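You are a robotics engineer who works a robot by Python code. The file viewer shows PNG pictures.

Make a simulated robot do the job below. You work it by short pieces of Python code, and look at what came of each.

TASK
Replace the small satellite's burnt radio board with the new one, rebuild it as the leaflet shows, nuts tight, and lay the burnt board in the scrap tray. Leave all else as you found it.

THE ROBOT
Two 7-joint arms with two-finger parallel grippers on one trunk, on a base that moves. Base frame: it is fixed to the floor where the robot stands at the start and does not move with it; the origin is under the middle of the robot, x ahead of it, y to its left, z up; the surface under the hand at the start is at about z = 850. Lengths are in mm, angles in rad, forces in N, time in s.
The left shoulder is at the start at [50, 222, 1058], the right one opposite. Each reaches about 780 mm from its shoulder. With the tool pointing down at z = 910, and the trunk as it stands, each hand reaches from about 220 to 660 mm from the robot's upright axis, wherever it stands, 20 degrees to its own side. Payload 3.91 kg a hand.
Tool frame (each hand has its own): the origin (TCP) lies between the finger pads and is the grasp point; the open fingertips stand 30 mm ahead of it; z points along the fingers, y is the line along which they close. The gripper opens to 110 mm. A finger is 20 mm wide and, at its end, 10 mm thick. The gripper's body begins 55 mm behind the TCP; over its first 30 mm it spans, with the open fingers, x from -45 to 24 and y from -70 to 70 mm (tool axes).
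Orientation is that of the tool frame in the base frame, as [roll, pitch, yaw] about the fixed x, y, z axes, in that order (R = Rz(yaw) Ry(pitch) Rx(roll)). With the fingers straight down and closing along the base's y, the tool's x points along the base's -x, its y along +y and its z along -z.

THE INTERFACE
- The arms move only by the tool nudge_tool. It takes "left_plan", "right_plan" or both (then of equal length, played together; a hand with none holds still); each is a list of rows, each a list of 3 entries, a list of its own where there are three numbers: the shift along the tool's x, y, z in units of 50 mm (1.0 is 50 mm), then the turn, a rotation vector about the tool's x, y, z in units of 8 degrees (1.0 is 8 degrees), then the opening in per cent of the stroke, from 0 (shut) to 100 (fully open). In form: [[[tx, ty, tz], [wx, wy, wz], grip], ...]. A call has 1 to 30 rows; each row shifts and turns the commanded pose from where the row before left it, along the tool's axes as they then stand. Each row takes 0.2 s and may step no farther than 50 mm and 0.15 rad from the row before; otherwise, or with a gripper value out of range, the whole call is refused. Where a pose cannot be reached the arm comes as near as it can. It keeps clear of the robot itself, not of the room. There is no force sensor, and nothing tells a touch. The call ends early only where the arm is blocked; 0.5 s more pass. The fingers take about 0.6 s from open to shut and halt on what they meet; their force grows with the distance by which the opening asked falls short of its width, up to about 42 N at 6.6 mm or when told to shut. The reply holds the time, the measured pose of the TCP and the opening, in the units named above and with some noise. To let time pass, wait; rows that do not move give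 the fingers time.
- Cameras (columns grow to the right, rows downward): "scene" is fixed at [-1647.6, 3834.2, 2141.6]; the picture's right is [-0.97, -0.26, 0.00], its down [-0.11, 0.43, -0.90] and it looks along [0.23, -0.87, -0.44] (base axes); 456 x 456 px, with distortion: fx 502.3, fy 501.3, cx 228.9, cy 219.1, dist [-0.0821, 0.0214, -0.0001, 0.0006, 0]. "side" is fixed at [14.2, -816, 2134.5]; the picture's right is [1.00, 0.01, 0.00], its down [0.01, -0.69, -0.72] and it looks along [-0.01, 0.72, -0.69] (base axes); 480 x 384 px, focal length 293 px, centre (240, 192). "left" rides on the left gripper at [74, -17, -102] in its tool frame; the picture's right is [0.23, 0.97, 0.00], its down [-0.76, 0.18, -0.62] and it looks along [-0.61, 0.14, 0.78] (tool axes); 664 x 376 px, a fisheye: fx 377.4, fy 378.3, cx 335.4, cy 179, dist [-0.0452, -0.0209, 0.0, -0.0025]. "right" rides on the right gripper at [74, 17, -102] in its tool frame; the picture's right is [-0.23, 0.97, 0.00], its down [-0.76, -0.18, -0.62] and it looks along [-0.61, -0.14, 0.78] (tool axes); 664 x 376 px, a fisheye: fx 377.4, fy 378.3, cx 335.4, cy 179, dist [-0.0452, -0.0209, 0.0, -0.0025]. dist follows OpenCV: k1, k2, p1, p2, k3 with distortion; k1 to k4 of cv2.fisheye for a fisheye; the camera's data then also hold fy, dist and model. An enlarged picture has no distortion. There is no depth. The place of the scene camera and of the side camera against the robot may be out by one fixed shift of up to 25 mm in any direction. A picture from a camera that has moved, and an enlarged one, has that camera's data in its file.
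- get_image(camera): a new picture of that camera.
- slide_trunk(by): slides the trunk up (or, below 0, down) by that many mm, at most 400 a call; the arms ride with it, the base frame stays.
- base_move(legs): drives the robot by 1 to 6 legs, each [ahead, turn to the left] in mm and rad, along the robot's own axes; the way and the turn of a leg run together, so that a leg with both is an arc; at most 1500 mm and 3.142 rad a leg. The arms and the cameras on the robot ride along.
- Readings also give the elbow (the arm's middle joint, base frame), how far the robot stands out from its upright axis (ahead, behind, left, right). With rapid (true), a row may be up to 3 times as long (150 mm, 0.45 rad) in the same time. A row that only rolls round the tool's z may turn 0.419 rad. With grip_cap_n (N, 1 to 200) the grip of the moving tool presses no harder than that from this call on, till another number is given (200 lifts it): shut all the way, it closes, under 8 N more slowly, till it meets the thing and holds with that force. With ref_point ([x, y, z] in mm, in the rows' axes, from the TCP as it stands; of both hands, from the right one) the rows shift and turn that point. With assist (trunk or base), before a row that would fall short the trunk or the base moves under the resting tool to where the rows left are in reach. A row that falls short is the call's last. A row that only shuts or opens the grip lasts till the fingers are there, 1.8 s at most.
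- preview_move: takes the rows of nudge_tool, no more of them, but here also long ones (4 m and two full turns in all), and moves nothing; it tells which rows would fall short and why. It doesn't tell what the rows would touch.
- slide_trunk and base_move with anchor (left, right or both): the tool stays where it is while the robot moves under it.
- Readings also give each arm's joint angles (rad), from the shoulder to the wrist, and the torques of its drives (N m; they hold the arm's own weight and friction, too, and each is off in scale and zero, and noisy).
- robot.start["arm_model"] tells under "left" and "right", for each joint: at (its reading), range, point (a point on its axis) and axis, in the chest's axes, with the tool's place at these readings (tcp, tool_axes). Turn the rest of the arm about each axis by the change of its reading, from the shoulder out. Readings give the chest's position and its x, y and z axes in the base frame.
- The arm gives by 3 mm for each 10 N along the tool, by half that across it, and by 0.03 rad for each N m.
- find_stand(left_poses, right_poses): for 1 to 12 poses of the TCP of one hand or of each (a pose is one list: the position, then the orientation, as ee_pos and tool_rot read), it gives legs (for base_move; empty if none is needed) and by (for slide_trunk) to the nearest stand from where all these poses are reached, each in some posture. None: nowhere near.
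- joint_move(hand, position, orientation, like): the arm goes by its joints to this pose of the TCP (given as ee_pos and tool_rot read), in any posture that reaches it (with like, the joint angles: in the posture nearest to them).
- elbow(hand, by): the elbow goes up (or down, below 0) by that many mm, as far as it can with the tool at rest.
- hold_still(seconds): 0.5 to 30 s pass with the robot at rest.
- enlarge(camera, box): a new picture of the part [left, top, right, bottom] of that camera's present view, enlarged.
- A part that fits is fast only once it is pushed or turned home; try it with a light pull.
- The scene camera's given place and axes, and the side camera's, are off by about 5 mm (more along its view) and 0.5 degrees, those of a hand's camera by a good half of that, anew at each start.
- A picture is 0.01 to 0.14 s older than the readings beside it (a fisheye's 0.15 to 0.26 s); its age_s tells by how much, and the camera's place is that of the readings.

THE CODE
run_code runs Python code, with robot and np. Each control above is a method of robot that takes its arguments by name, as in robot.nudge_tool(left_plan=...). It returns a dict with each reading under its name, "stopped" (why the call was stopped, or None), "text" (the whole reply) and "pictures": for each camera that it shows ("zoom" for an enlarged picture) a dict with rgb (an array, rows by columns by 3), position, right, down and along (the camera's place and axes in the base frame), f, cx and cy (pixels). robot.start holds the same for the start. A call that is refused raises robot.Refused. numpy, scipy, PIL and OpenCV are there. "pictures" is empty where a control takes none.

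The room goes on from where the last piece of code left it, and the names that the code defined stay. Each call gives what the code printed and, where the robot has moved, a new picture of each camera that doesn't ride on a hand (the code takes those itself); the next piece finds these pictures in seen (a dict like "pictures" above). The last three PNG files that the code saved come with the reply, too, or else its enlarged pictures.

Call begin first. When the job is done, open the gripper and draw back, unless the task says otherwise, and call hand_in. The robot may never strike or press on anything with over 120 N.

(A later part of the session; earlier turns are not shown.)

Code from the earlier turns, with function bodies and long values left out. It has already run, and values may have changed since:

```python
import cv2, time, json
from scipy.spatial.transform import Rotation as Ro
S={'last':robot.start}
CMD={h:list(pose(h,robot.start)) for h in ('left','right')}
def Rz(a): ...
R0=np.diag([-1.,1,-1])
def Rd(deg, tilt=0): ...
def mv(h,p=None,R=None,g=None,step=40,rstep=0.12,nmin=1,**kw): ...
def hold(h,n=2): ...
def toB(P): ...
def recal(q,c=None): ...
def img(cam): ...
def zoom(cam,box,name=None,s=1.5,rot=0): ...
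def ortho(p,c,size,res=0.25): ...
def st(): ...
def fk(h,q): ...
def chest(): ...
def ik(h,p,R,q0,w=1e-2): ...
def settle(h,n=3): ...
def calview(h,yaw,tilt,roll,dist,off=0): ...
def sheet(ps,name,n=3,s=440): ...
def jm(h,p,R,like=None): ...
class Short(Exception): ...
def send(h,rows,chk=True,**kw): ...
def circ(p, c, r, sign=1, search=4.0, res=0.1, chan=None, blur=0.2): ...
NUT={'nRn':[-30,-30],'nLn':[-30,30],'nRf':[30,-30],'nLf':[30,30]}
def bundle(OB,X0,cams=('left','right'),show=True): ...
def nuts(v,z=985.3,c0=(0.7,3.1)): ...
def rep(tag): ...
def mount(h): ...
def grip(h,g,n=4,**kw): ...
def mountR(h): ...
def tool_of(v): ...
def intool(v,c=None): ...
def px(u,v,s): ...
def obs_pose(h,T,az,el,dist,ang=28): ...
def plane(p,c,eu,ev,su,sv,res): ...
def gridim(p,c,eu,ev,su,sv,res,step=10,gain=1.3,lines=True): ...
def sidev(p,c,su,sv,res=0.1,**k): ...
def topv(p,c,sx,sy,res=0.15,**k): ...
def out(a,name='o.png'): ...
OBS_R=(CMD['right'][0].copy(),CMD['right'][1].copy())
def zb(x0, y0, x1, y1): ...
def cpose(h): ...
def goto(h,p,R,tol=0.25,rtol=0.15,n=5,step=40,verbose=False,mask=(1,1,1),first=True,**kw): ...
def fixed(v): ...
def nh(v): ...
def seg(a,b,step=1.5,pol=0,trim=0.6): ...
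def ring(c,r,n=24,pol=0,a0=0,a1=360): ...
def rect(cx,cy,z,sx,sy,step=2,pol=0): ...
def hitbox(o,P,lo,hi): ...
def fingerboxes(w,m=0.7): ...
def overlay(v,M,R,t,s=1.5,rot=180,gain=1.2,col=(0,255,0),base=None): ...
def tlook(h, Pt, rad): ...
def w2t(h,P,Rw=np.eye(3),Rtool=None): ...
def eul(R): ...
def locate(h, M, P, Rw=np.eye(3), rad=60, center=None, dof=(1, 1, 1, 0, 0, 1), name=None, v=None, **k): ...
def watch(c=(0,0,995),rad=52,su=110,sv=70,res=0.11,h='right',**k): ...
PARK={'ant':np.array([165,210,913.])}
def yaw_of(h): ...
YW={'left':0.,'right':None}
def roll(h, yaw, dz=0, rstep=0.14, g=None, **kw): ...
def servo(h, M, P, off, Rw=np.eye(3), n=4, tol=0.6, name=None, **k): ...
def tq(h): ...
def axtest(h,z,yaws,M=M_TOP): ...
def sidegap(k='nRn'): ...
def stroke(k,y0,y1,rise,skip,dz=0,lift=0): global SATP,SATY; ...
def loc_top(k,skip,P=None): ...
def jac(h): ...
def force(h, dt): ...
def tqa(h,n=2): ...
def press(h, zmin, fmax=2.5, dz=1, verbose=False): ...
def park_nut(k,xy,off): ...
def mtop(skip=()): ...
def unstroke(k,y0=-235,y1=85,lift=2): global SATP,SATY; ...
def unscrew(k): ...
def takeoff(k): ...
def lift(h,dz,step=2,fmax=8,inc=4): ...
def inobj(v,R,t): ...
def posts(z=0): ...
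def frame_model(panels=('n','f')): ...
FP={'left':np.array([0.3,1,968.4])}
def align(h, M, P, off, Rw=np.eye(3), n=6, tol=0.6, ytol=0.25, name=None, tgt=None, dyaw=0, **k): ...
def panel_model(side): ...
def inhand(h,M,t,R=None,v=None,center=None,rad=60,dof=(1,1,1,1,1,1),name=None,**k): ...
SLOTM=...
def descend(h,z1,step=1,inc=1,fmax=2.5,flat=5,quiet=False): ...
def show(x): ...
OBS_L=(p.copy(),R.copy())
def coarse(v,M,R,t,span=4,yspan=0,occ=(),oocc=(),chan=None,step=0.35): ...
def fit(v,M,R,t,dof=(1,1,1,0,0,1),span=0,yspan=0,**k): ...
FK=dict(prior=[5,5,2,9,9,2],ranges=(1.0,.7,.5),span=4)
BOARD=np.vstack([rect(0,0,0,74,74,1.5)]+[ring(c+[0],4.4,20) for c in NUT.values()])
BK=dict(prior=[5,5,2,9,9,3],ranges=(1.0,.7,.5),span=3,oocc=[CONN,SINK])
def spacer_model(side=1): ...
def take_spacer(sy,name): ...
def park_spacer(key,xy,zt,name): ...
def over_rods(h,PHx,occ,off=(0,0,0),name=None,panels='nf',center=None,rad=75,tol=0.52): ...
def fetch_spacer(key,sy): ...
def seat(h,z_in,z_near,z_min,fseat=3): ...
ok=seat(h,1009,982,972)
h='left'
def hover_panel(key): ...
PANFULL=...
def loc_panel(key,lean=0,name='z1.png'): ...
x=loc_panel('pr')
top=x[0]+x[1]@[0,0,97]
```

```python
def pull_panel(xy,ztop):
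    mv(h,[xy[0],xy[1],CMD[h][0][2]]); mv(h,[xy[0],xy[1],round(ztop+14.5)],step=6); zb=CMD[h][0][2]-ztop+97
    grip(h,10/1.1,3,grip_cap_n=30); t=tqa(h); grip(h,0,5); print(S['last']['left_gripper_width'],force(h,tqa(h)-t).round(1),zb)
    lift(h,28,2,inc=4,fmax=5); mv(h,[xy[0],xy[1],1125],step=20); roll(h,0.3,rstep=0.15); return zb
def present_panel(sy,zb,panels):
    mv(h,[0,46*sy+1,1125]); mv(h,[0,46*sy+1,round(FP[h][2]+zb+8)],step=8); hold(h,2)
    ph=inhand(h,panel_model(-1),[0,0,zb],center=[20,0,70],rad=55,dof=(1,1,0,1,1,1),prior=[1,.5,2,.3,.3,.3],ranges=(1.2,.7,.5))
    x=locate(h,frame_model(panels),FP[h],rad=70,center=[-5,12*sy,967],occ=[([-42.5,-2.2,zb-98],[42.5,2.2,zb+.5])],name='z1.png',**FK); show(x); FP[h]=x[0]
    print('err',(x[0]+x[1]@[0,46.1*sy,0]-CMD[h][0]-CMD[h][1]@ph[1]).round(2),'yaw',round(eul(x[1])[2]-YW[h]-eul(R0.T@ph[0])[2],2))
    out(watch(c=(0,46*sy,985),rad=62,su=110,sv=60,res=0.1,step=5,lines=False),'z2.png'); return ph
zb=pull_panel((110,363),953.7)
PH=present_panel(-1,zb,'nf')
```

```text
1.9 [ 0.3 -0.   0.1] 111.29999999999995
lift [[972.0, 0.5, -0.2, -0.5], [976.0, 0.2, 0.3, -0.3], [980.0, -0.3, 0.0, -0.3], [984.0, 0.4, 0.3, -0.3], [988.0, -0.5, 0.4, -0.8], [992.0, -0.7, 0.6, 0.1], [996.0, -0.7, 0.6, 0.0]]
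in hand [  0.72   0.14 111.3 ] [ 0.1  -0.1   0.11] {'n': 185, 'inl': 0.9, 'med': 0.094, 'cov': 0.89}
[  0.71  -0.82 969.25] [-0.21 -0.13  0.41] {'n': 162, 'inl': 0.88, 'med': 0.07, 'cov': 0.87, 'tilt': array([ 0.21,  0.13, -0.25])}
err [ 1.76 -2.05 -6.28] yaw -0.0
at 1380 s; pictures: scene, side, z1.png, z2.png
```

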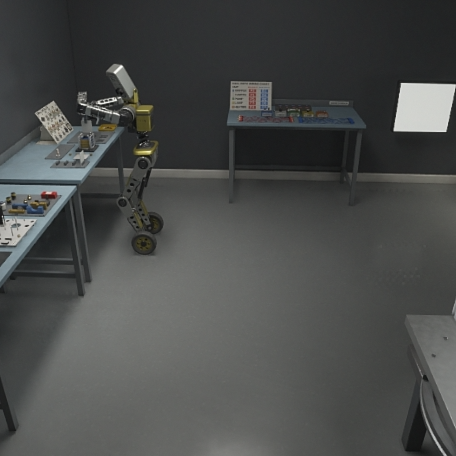

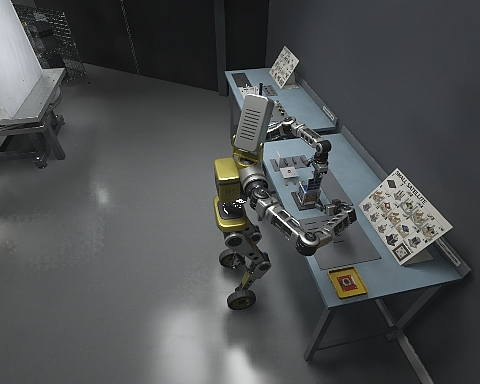

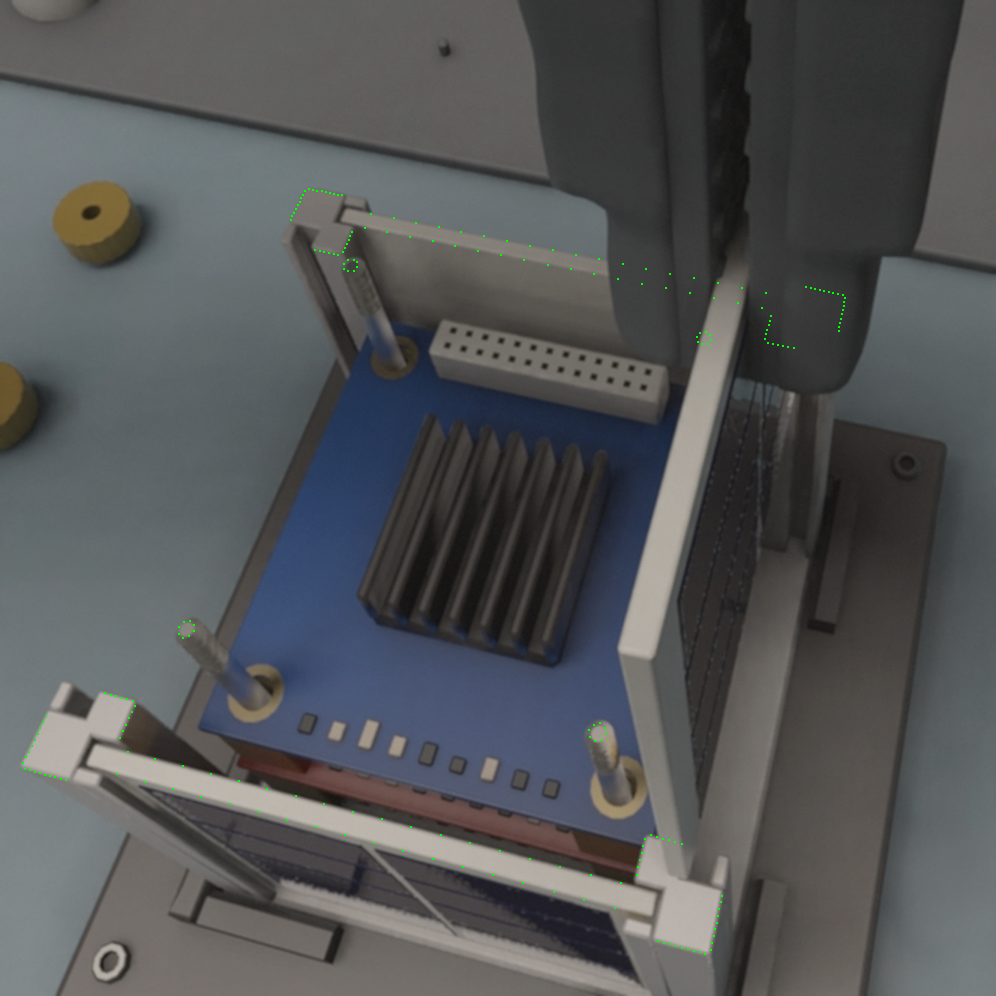

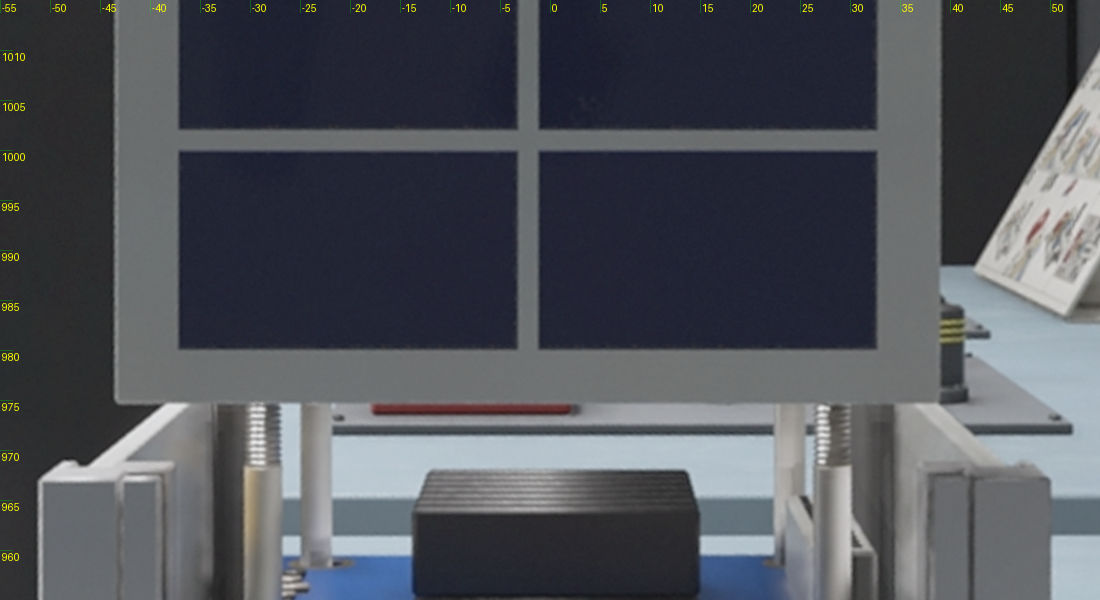

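```python
def panel_err(sy,ph,panels,name=None):
    zb=ph[1][2]
    x=locate(h,frame_model(panels),FP[h],rad=70,center=[-5,12*sy,967],occ=[([-42.5,-2.2,zb-98],[42.5,2.2,zb+.5])],name=name,**FK); FP[h]=x[0]
    e=x[0]+x[1]@[0,46.1*sy,0]-CMD[h][0]-CMD[h][1]@ph[1]; ey=eul(x[1])[2]-YW[h]-eul(R0.T@ph[0])[2]
    print('err',e.round(2),'yaw',round(ey,2),'tilt',x[2]['tilt'],x[2]['inl']); return e,ey
mv(h,CMD[h][0]+[2,-2,0]); mv(h,CMD[h][0]-[0,0,3],step=1); hold(h,2)
e,ey=panel_err(-1,PH,'nf')
v=tlook(h,[40,0,112],14); a=cv2.resize(v['rgb'][::-1,::-1],(500,500))
out(np.hstack([a,watch(c=(0,-46,972),rad=62,su=110,sv=50,res=0.1,step=5,lines=False)]),'z2.png')
```

```text
err [-0.39  0.07 -3.65] yaw -0.0 tilt [ 0.06  0.23 -0.27] 0.87
at 1382 s; pictures: scene, side, z2.png
```

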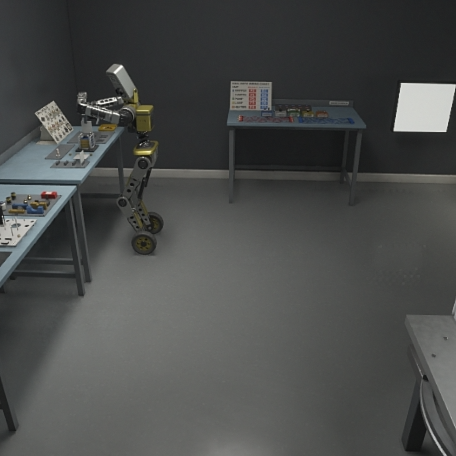

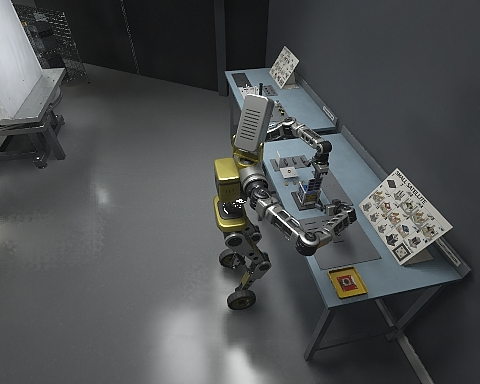

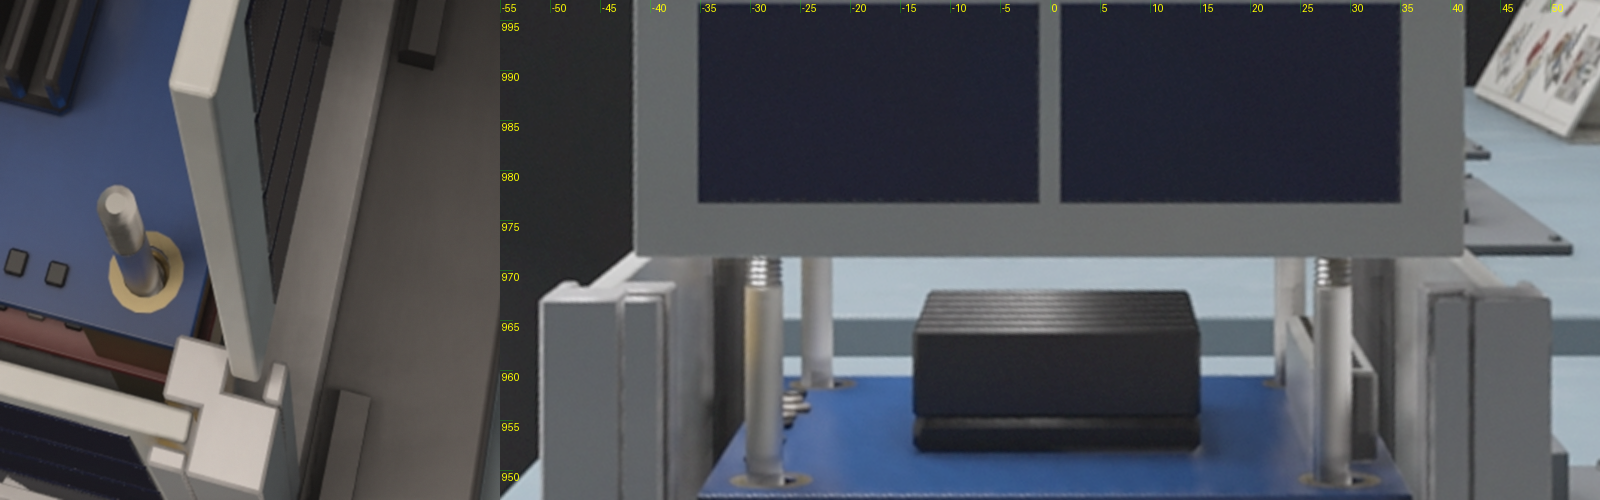

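```python
z0=CMD[h][0][2]
hit=descend(h,z0-10,fmax=2.0)
if not hit: hit=descend(h,988,inc=4,step=2,fmax=3,flat=4)
if not hit: hit=descend(h,978,fmax=3)
print(CMD[h][0]); out(watch(c=(0,-46,965),rad=62,su=110,sv=50,res=0.1,step=5,lines=False),'z2.png')
```

```text
descend ok [[1083.0, -0.2, -0.4, 0.2], [1082.0, 0.2, -0.6, 0.5], [1081.0, 0.2, -0.3, 0.3], [1080.0, -0.1, -0.4, -0.3], [1079.0, 0.3, -0.5, 0.1], [1078.0, -0.1, -0.2, 0.1], [1077.0, 0.1, -0.4, 0.2], [1076.0, 0.3, -0.1, -0.0], [1075.0, 0.0, -0.3, 0.4], [1074.0, 0.2, -0.5, 0.2]]
descend ok [[1070.0, 0.1, -0.0, 0.1], [1066.0, 0.4, 0.3, 0.1], [1062.0, 0.6, 0.5, 0.3], [1058.0, 0.0, -0.2, 0.1], [1054.0, 0.0, -0.1, 0.1], [1050.0, 0.3, -0.0, -0.3], [1046.0, 0.6, 0.3, 0.4], [1042.0, 0.6, 0.3, 0.2], [1038.0, 0.3, 0.1, 0.2], [1034.0, 0.9, 0.1, -0.3], [1030.0, 0.7, 0.1, -0.2], [1026.0, 0.4, 0.3, 0.5], [1022.0, 0.6, 0.2, 0.3], [1018.0, 0.8, 0.5, -0.4], [1014.0, 0.8, 0.8, -0.8], [1010.0, 1.0, 0.8, 0.2], [1006.0, 1.0, 0.5, -0.3], [1002.0, 0.9, 0.6, 1.2], [998.0, 1.3, 0.5, -0.2], [994.0, 0.9, 0.6, 0.1], [990.0, 1.3, 0.7, 0.0], [988.0, 1.2, 0.8, -0.3]]
descend HIT [[987.0, 0.0, 0.1, -0.1], [986.0, 0.1, -0.1, -0.5], [985.0, 0.1, 0.1, 0.3], [984.0, -0.0, 0.1, -0.0], [983.0, 0.1, -0.0, 0.2], [982.0, 0.3, 0.0, 2.0], [981.0, 0.0, 0.5, 5.3]]
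[  2. -47. 981.]
at 1419 s; pictures: scene, side, z2.png
```

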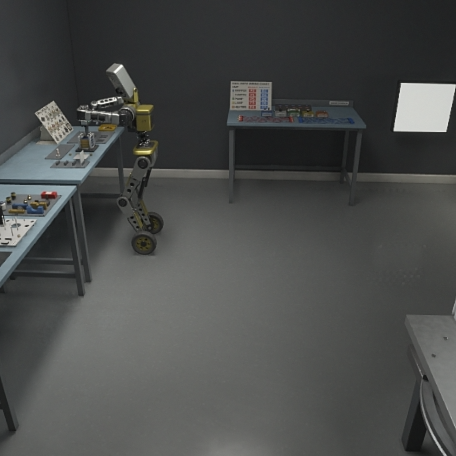

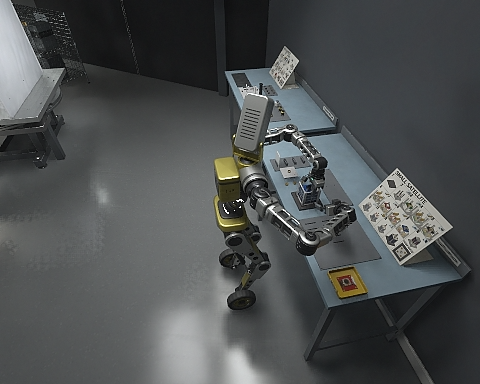

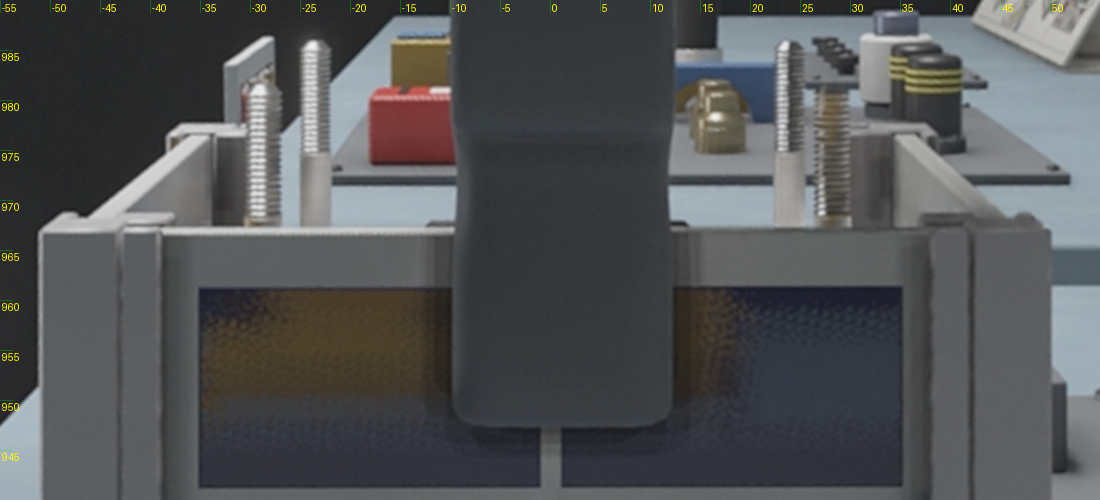

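```python
mv(h,CMD[h][0]+[0,0,1]); grip(h,14/1.1,4); mv(h,CMD[h][0]+[0,0,30],step=8); mv(h,[2,-47,1060],step=20)
mv(h,[-40,250,1060]); roll(h,-89.5,rstep=0.3); grip(h,26/1.1,1)
P,y=PARK['pl']; mv(h,[P[0],P[1],1060]); mv(h,[P[0],P[1],1000],step=15); hold(h,2)
x=loc_panel('pl',lean=2.7); show(x); top=x[0]+x[1]@[0,0,97]; print(top,top-CMD[h][0])
```

```text
[-73.95 362.08 856.06] [  2.44  -2.51 -89.49] {'n': 163, 'inl': 0.68, 'med': 0.157, 'cov': 0.48, 'tilt': array([ 0.06,  0.05, -0.15])}
[-79.28524934 362.13891807 952.91578678] [ -4.28524934  -2.86108193 -47.08421322]
at 1430 s; pictures: scene, side, z1.png
```

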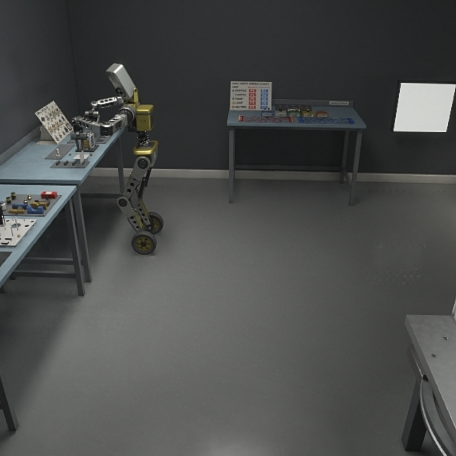

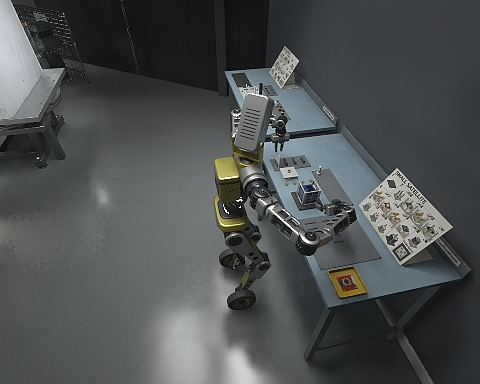

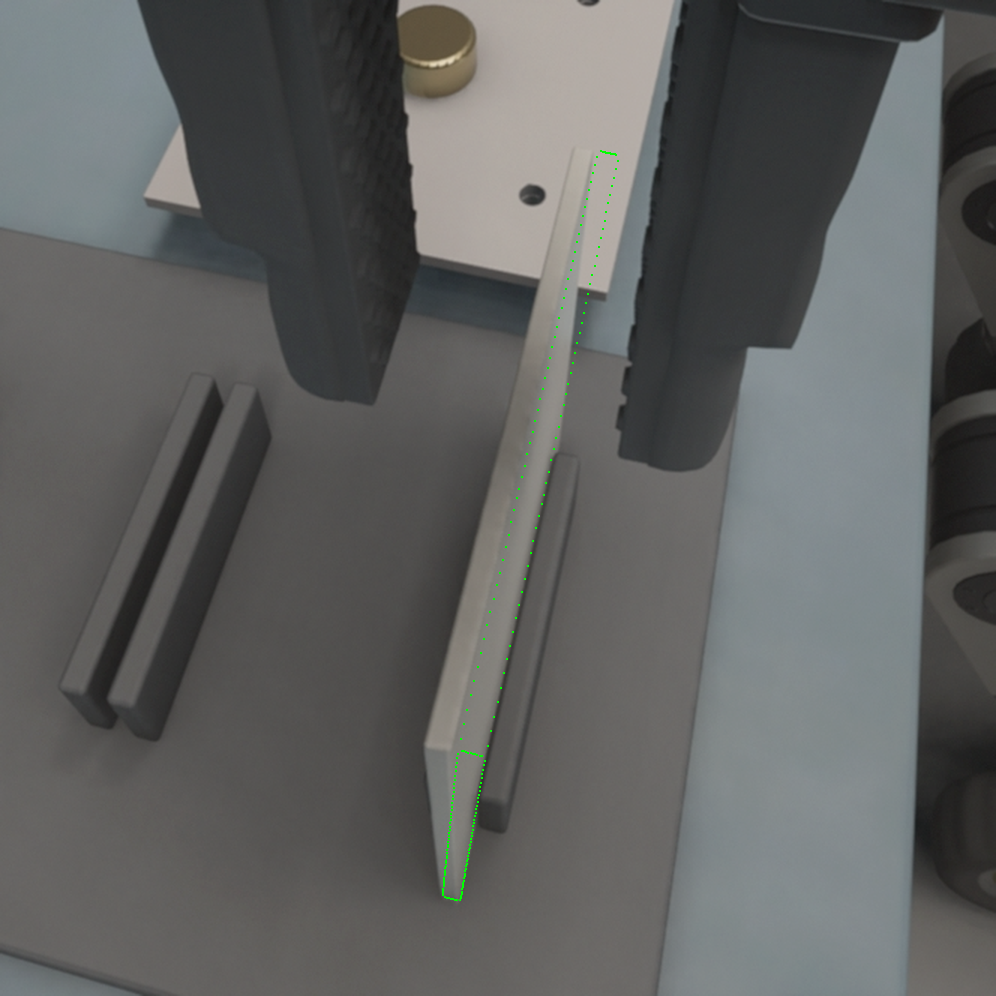

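```python
PARK['pl']=(np.array([-74.3,362.3,966]),PARK['pl'][1])
x=loc_panel('pl',lean=0.7); show(x); top=x[0]+x[1]@[0,0,97]; print(top,top-CMD[h][0])
```

```text
[-73.95 362.54 856.2 ] [  0.76  -0.85 -89.45] {'n': 225, 'inl': 0.69, 'med': 0.089, 'cov': 0.67, 'tilt': array([ 0.06,  0.05, -0.15])}
[-75.69190031 362.62263869 953.18725206] [ -0.69190031  -2.37736131 -46.81274794]
at 1430 s; pictures: z1.png
```

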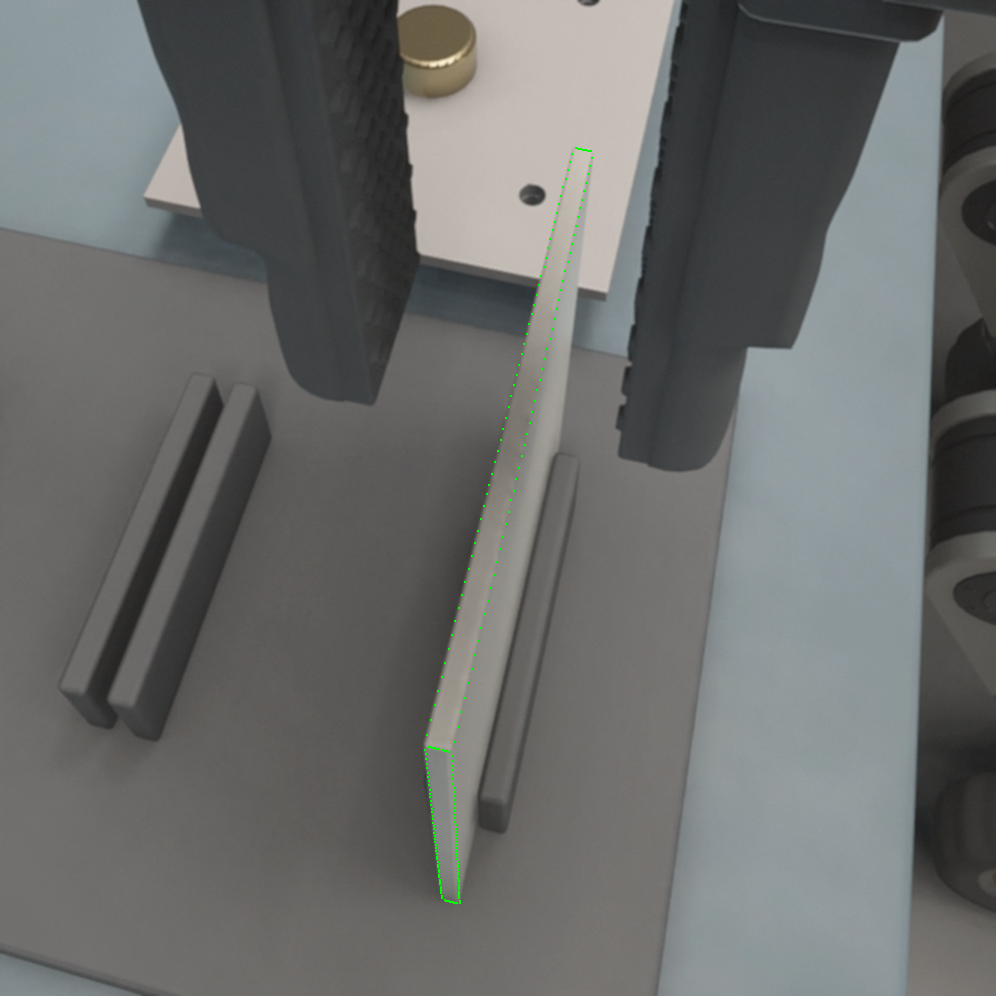

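```python
zb=pull_panel((-74,363),953.2)
PH=present_panel(1,zb,'nfr')
for i in range(4):
    e,ey=panel_err(1,PH,'nfr')
    if np.abs(e[:2]).max()<0.52 and abs(ey)<0.27 and e[2]>-4.5: break
    if abs(ey)>=0.27: roll(h,YW[h]+ey)
    mv(h,CMD[h][0]+[round(e[0]),round(e[1]),0]); 
    if e[2]<-4.5: mv(h,CMD[h][0]+[0,0,round(e[2]+3.5)],step=1)
    hold(h,2)
v=tlook(h,[40,0,112],14); a=cv2.resize(v['rgb'][::-1,::-1],(500,500))
out(np.hstack([a,watch(c=(0,46,975),rad=62,su=110,sv=50,res=0.1,step=5,lines=False)]),'z2.png')
```

```text
1.6 [-0.6 -0.2 -0.3] 111.79999999999995
lift [[972.0, -0.9, -0.1, -0.9], [976.0, -2.2, 0.4, -1.4], [980.0, -2.2, 0.1, -0.6], [984.0, -1.2, 0.8, -0.0], [988.0, -0.5, 0.2, -0.4], [992.0, -0.1, 0.4, -0.4], [996.0, 0.6, 0.2, -1.5]]
in hand [ -0.42   0.04 111.8 ] [0.06 0.08 0.04] {'n': 186, 'inl': 0.9, 'med': 0.11, 'cov': 0.9}
[  2.28  -0.65 969.2 ] [ 0.06 -0.09  0.48] {'n': 199, 'inl': 0.89, 'med': 0.07, 'cov': 0.89, 'tilt': array([-0.06,  0.09, -0.38])}
err [ 1.47 -1.59 -7.96] yaw 0.14
err [ 1.47 -1.59 -7.95] yaw 0.14 tilt [-0.06  0.09 -0.38] 0.9
err [ 0.4  -0.19 -3.94] yaw 0.14 tilt [-0.07  0.11 -0.4 ] 0.91
at 1455 s; pictures: scene, side, z1.png, z2.png
```

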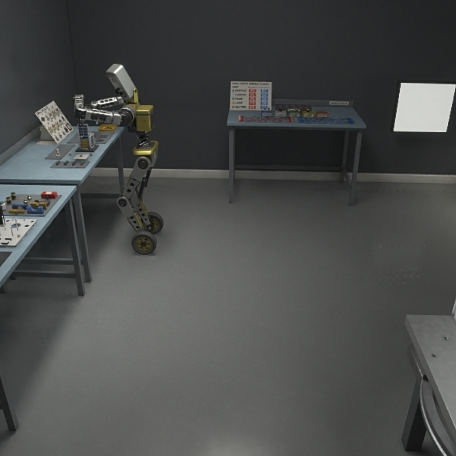

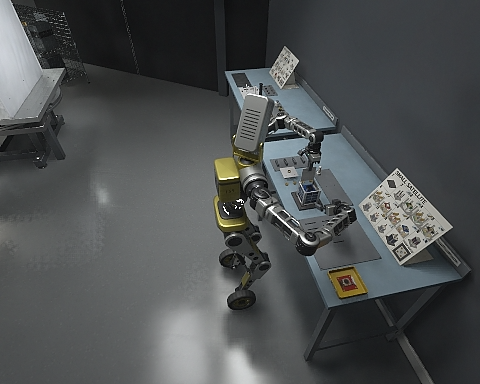

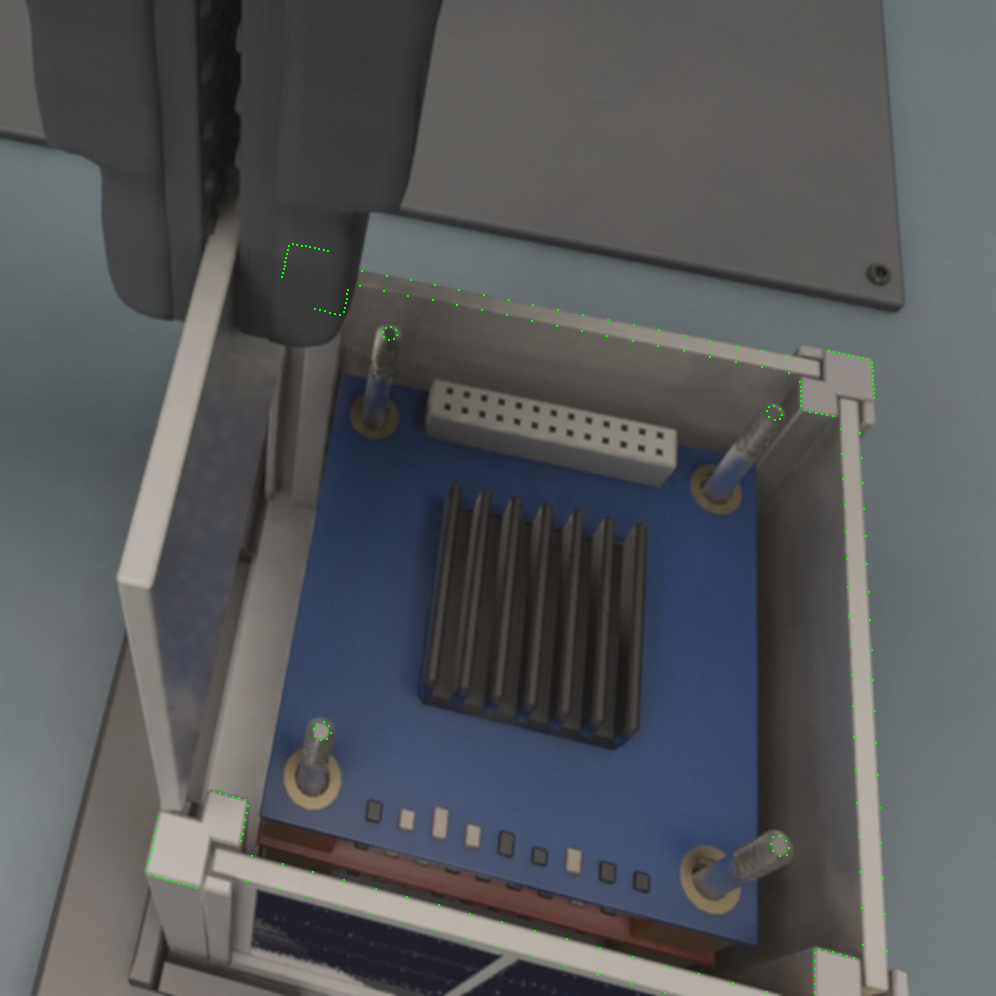

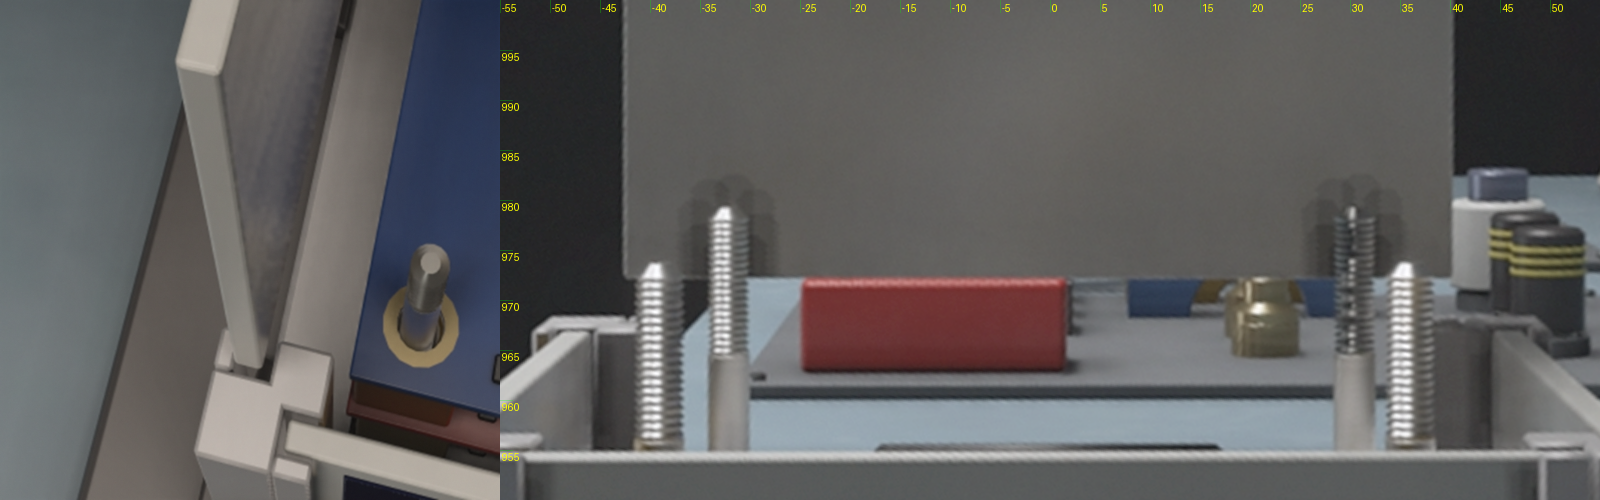

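```python
z0=CMD[h][0][2]
hit=descend(h,z0-10,fmax=2.0,quiet=True)
if not hit: hit=descend(h,989,inc=4,step=2,fmax=3,flat=4,quiet=True)
if not hit: hit=descend(h,978,fmax=3)
print(CMD[h][0])
if CMD[h][0][2]<985:
    mv(h,CMD[h][0]+[0,0,1]); grip(h,14/1.1,4); mv(h,CMD[h][0]+[0,0,30],step=8); mv(h,[1,45,1060],step=20); grip(h,100,1); mv(h,[-5,16,1070]); hold(h,3)
    x=locate(h,frame_model('nflr'),FP[h],rad=70,name='z1.png',**FK); show(x); FP[h]=x[0]
    out(watch(c=(0,-46,965),rad=62,su=110,sv=50,res=0.1,step=5,lines=False),'z2.png')
```

```text
descend ok [[1080.0, -0.0, -0.2, 0.6], [1079.0, 0.1, -0.3, -0.4], [1078.0, 0.1, -0.1, 0.4], [1077.0, 0.1, -0.5, 0.4], [1076.0, 0.1, -0.2, 0.0], [1075.0, 0.2, -0.3, -0.0]]
descend ok [[1007.0, 0.8, 0.2, 0.5], [1003.0, 1.1, -0.1, -1.1], [999.0, 0.9, 0.0, -0.4], [995.0, 0.8, -0.2, -0.7], [991.0, 1.0, -0.2, -0.8], [989.0, 1.1, -0.2, -1.0]]
descend HIT [[988.0, 0.1, 0.2, 0.3], [987.0, -0.1, -0.1, 0.3], [986.0, 0.1, -0.3, 0.2], [985.0, 0.2, 0.0, 0.3], [984.0, 0.1, -0.1, 0.3], [983.0, 0.2, -0.3, 0.2], [982.0, 0.5, 0.2, 3.1]]
[  1.  45. 982.]
[  0.7   -0.89 968.56] [ 0.02 -0.04  0.5 ] {'n': 281, 'inl': 0.92, 'med': 0.078, 'cov': 0.91, 'tilt': array([-0.02,  0.04, -0.53])}
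at 1498 s; pictures: scene, side, z1.png, z2.png
```

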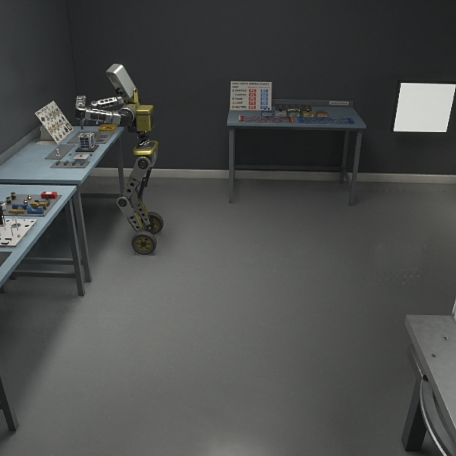

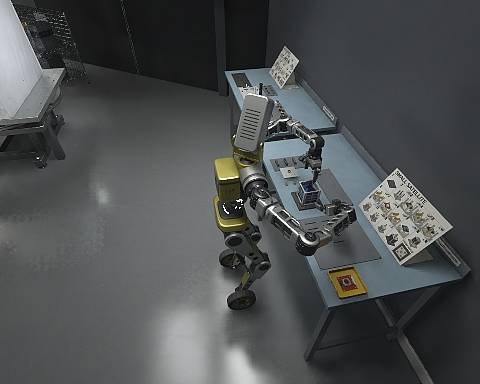

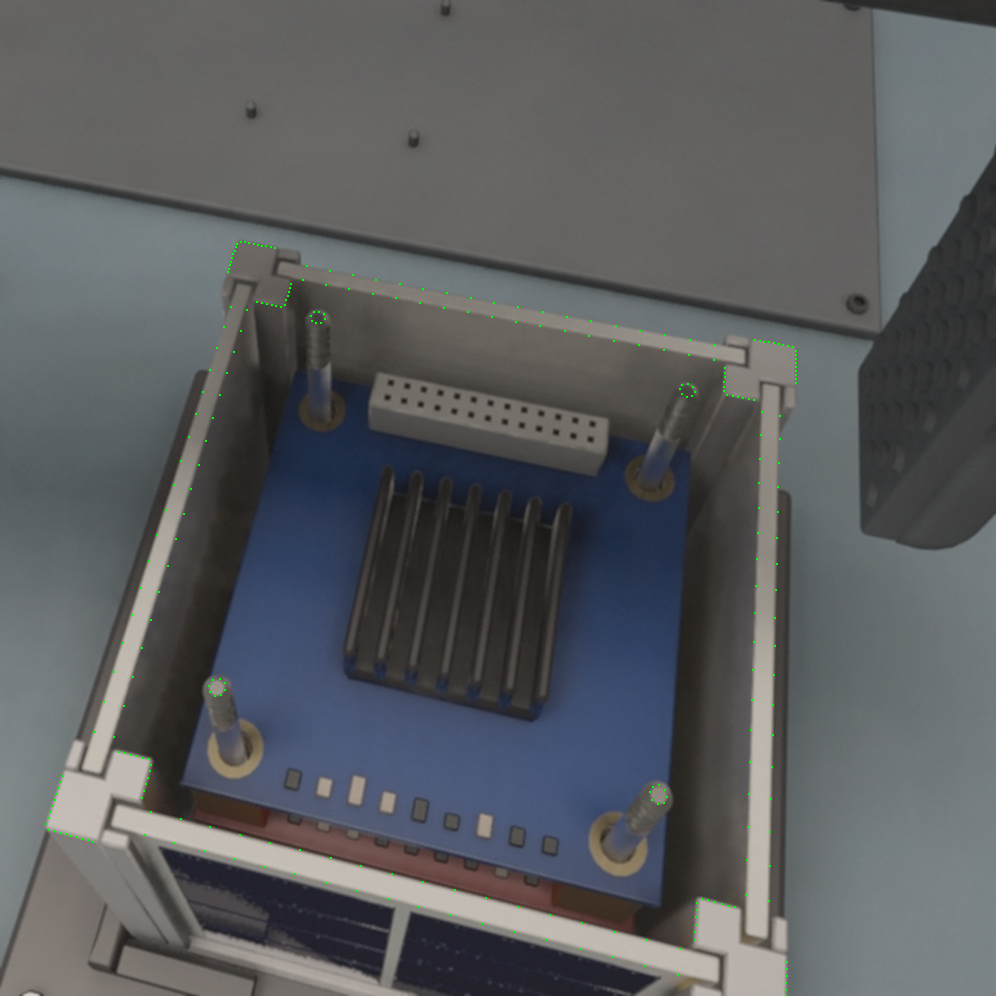

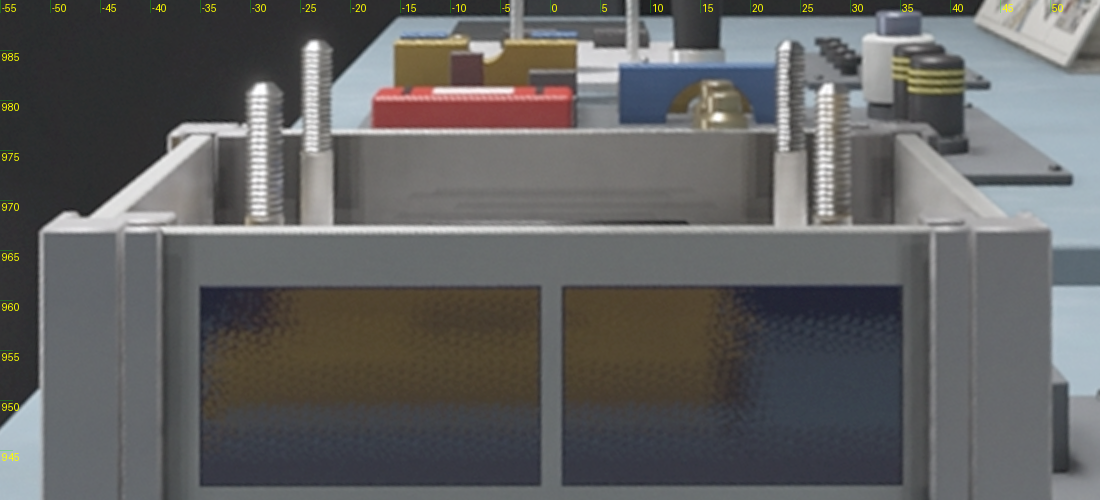

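```python
LIDM=np.vstack([rect(0,0,0,100,100,2)]+[ring(c+[0],2.6,14) for c in NUT.values()])
LK=dict(prior=[5,5,2,9,9,3],ranges=(1.0,.7,.5),span=4,oocc=[([-10,-10,0],[10,10,12])])
grip(h,32/1.1,1); mv(h,[-30,243,1070]); mv(h,[-30,243,935]); hold(h,2)
x=align(h,LIDM,[-29.5,243,877],[0,0,0],rad=72,tol=0.55,**LK); assert np.abs(x[2]['e']).max()<0.8 and x[2]['inl']>0.6
mv(h,[*CMD[h][0][:2],round(x[0][2]+32.3)],step=6); zt=CMD[h][0][2]-x[0][2]; hold(h,1); grip(h,0,5,grip_cap_n=35); print(S['last'][h+'_gripper_width'],zt)
mv(h,CMD[h][0]+[0,0,10],step=3); mv(h,[*CMD[h][0][:2],1075],step=25); mv(h,[1,-1,1075]); mv(h,[1,-1,round(FP[h][2]+13.5+5+26+zt)],step=10); hold(h,2)
LH=inhand(h,LIDM,[0,0,zt],rad=75,prior=[3,3,1,2,2,2],ranges=(1,.7,.5),span=2,oocc=LK['oocc'])
tb=LH[1]+LH[0]@[0,0,-26]
x=over_rods(h,(LH[0],tb),[([-51,-51,zt-1],[51,51,zt+5])],name='z1.png',panels='nflr',center=[-25,0,967],rad=70)
out(watch(c=(0,-30,985),rad=62,su=110,sv=60,res=0.1,step=5,lines=False),'z2.png'); print(CMD[h][0])
```

```text
align 2 err [-0.05 -0.43] 0.2 at [-30.05 245.57 876.72] [ 0.   -0.06 -0.09] 0.92 182 tilt [ 0.    0.06 -0.31]
19.1 32.27538660579671
in hand [ 0.36 -0.03 31.93] [ 0.05 -0.05  0.22] {'n': 182, 'inl': 0.95, 'med': 0.036, 'cov': 0.95}
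align 1 err [-0.13  0.26] -0.01 at [  1.53  -0.74 969.51] [ 0.03 -0.09  0.4 ] 1.0 68 tilt [-0.03  0.09 -0.34]
[   2.   -1. 1045.]
at 1519 s; pictures: scene, side, z1.png, z2.png
```

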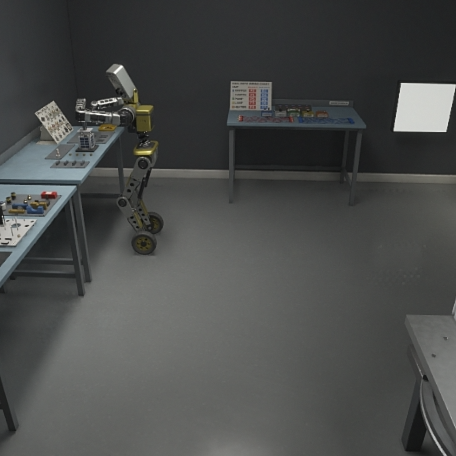

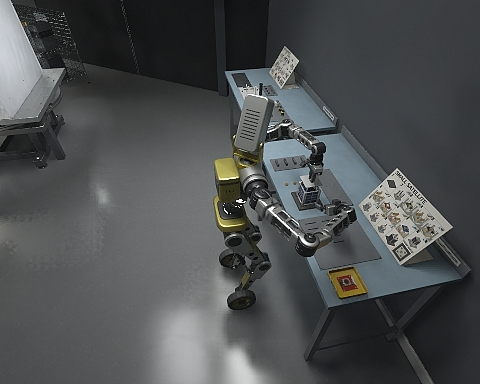

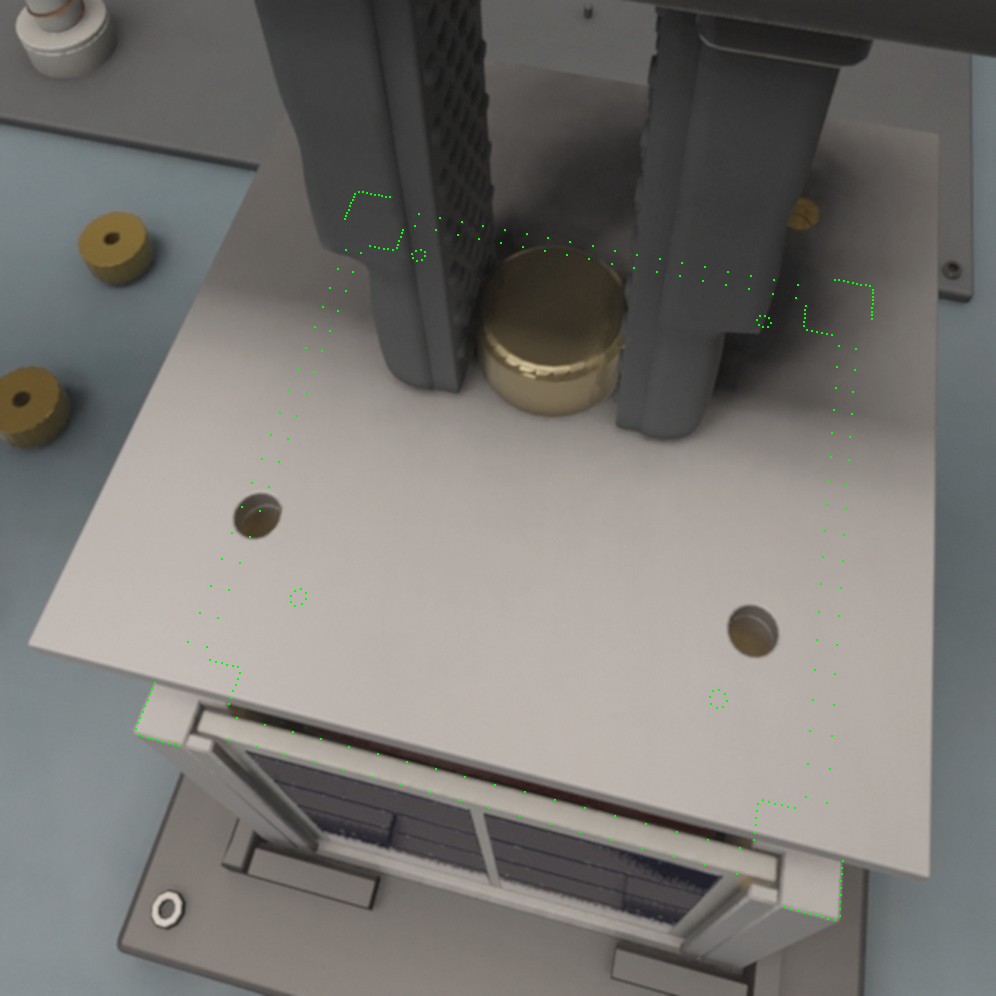

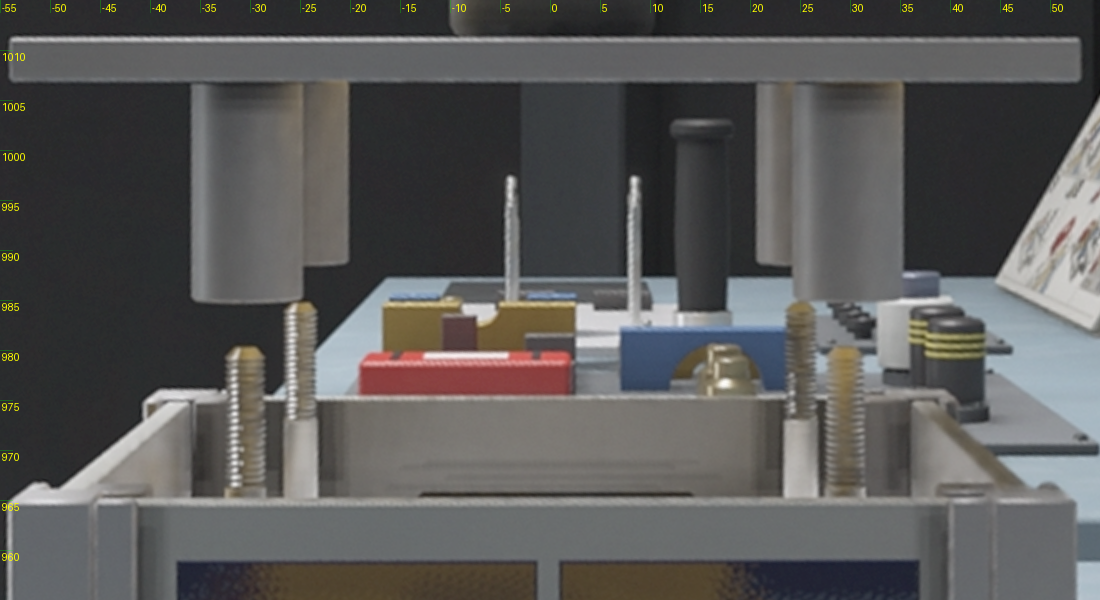

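```python
ok=seat(h,1035,1011,1000,fseat=4); print(ok,CMD[h][0])
if ok and CMD[h][0][2]<=1006:
    grip(h,32/1.1,4); mv(h,CMD[h][0]+[0,0,25],step=8); hold(h,2)
    x=locate(h,mtop(),FP[h]+[0,0,18],rad=75,name='z1.png',span=3,prior=[5,5,2,9,9,3],ranges=(1,.7,.5)); show(x); SATP=x[0]; SATY=eul(x[1])[2]
out(watch(c=(0,-50,972),rad=62,su=110,sv=36,res=0.1,step=5,lines=False),'z2.png')
```

```text
descend ok [[1040.0, -0.1, -0.2, 0.0], [1039.0, 0.4, 0.0, 0.1], [1038.0, 0.0, -0.3, 0.2], [1037.0, -0.0, 0.7, 0.4], [1036.0, 0.2, -0.2, 0.4], [1035.0, 0.0, 0.1, 0.6]]
descend ok [[1026.0, 0.1, -0.3, 0.1], [1023.0, 0.4, -0.4, 0.2], [1020.0, 0.1, -0.0, 0.4], [1017.0, 0.4, 0.2, 0.2], [1014.0, 0.3, 0.1, -0.2], [1011.0, 0.4, -0.1, 0.1]]
descend HIT [[1008.0, -0.3, 0.1, 0.5], [1007.0, 0.0, 0.1, 0.0], [1006.0, -0.2, 0.6, 1.4], [1005.0, -0.6, 0.4, 1.2], [1004.0, 0.2, 0.5, 3.9], [1003.0, 0.0, 0.8, 5.8]]
True [   2.   -1. 1003.]
[  1.94  -1.1  987.84] [ 0.02 -0.1   0.36] {'n': 167, 'inl': 0.9, 'med': 0.037, 'cov': 0.88, 'tilt': array([-0.02,  0.1 , -0.21])}
at 1546 s; pictures: scene, side, z1.png, z2.png
```

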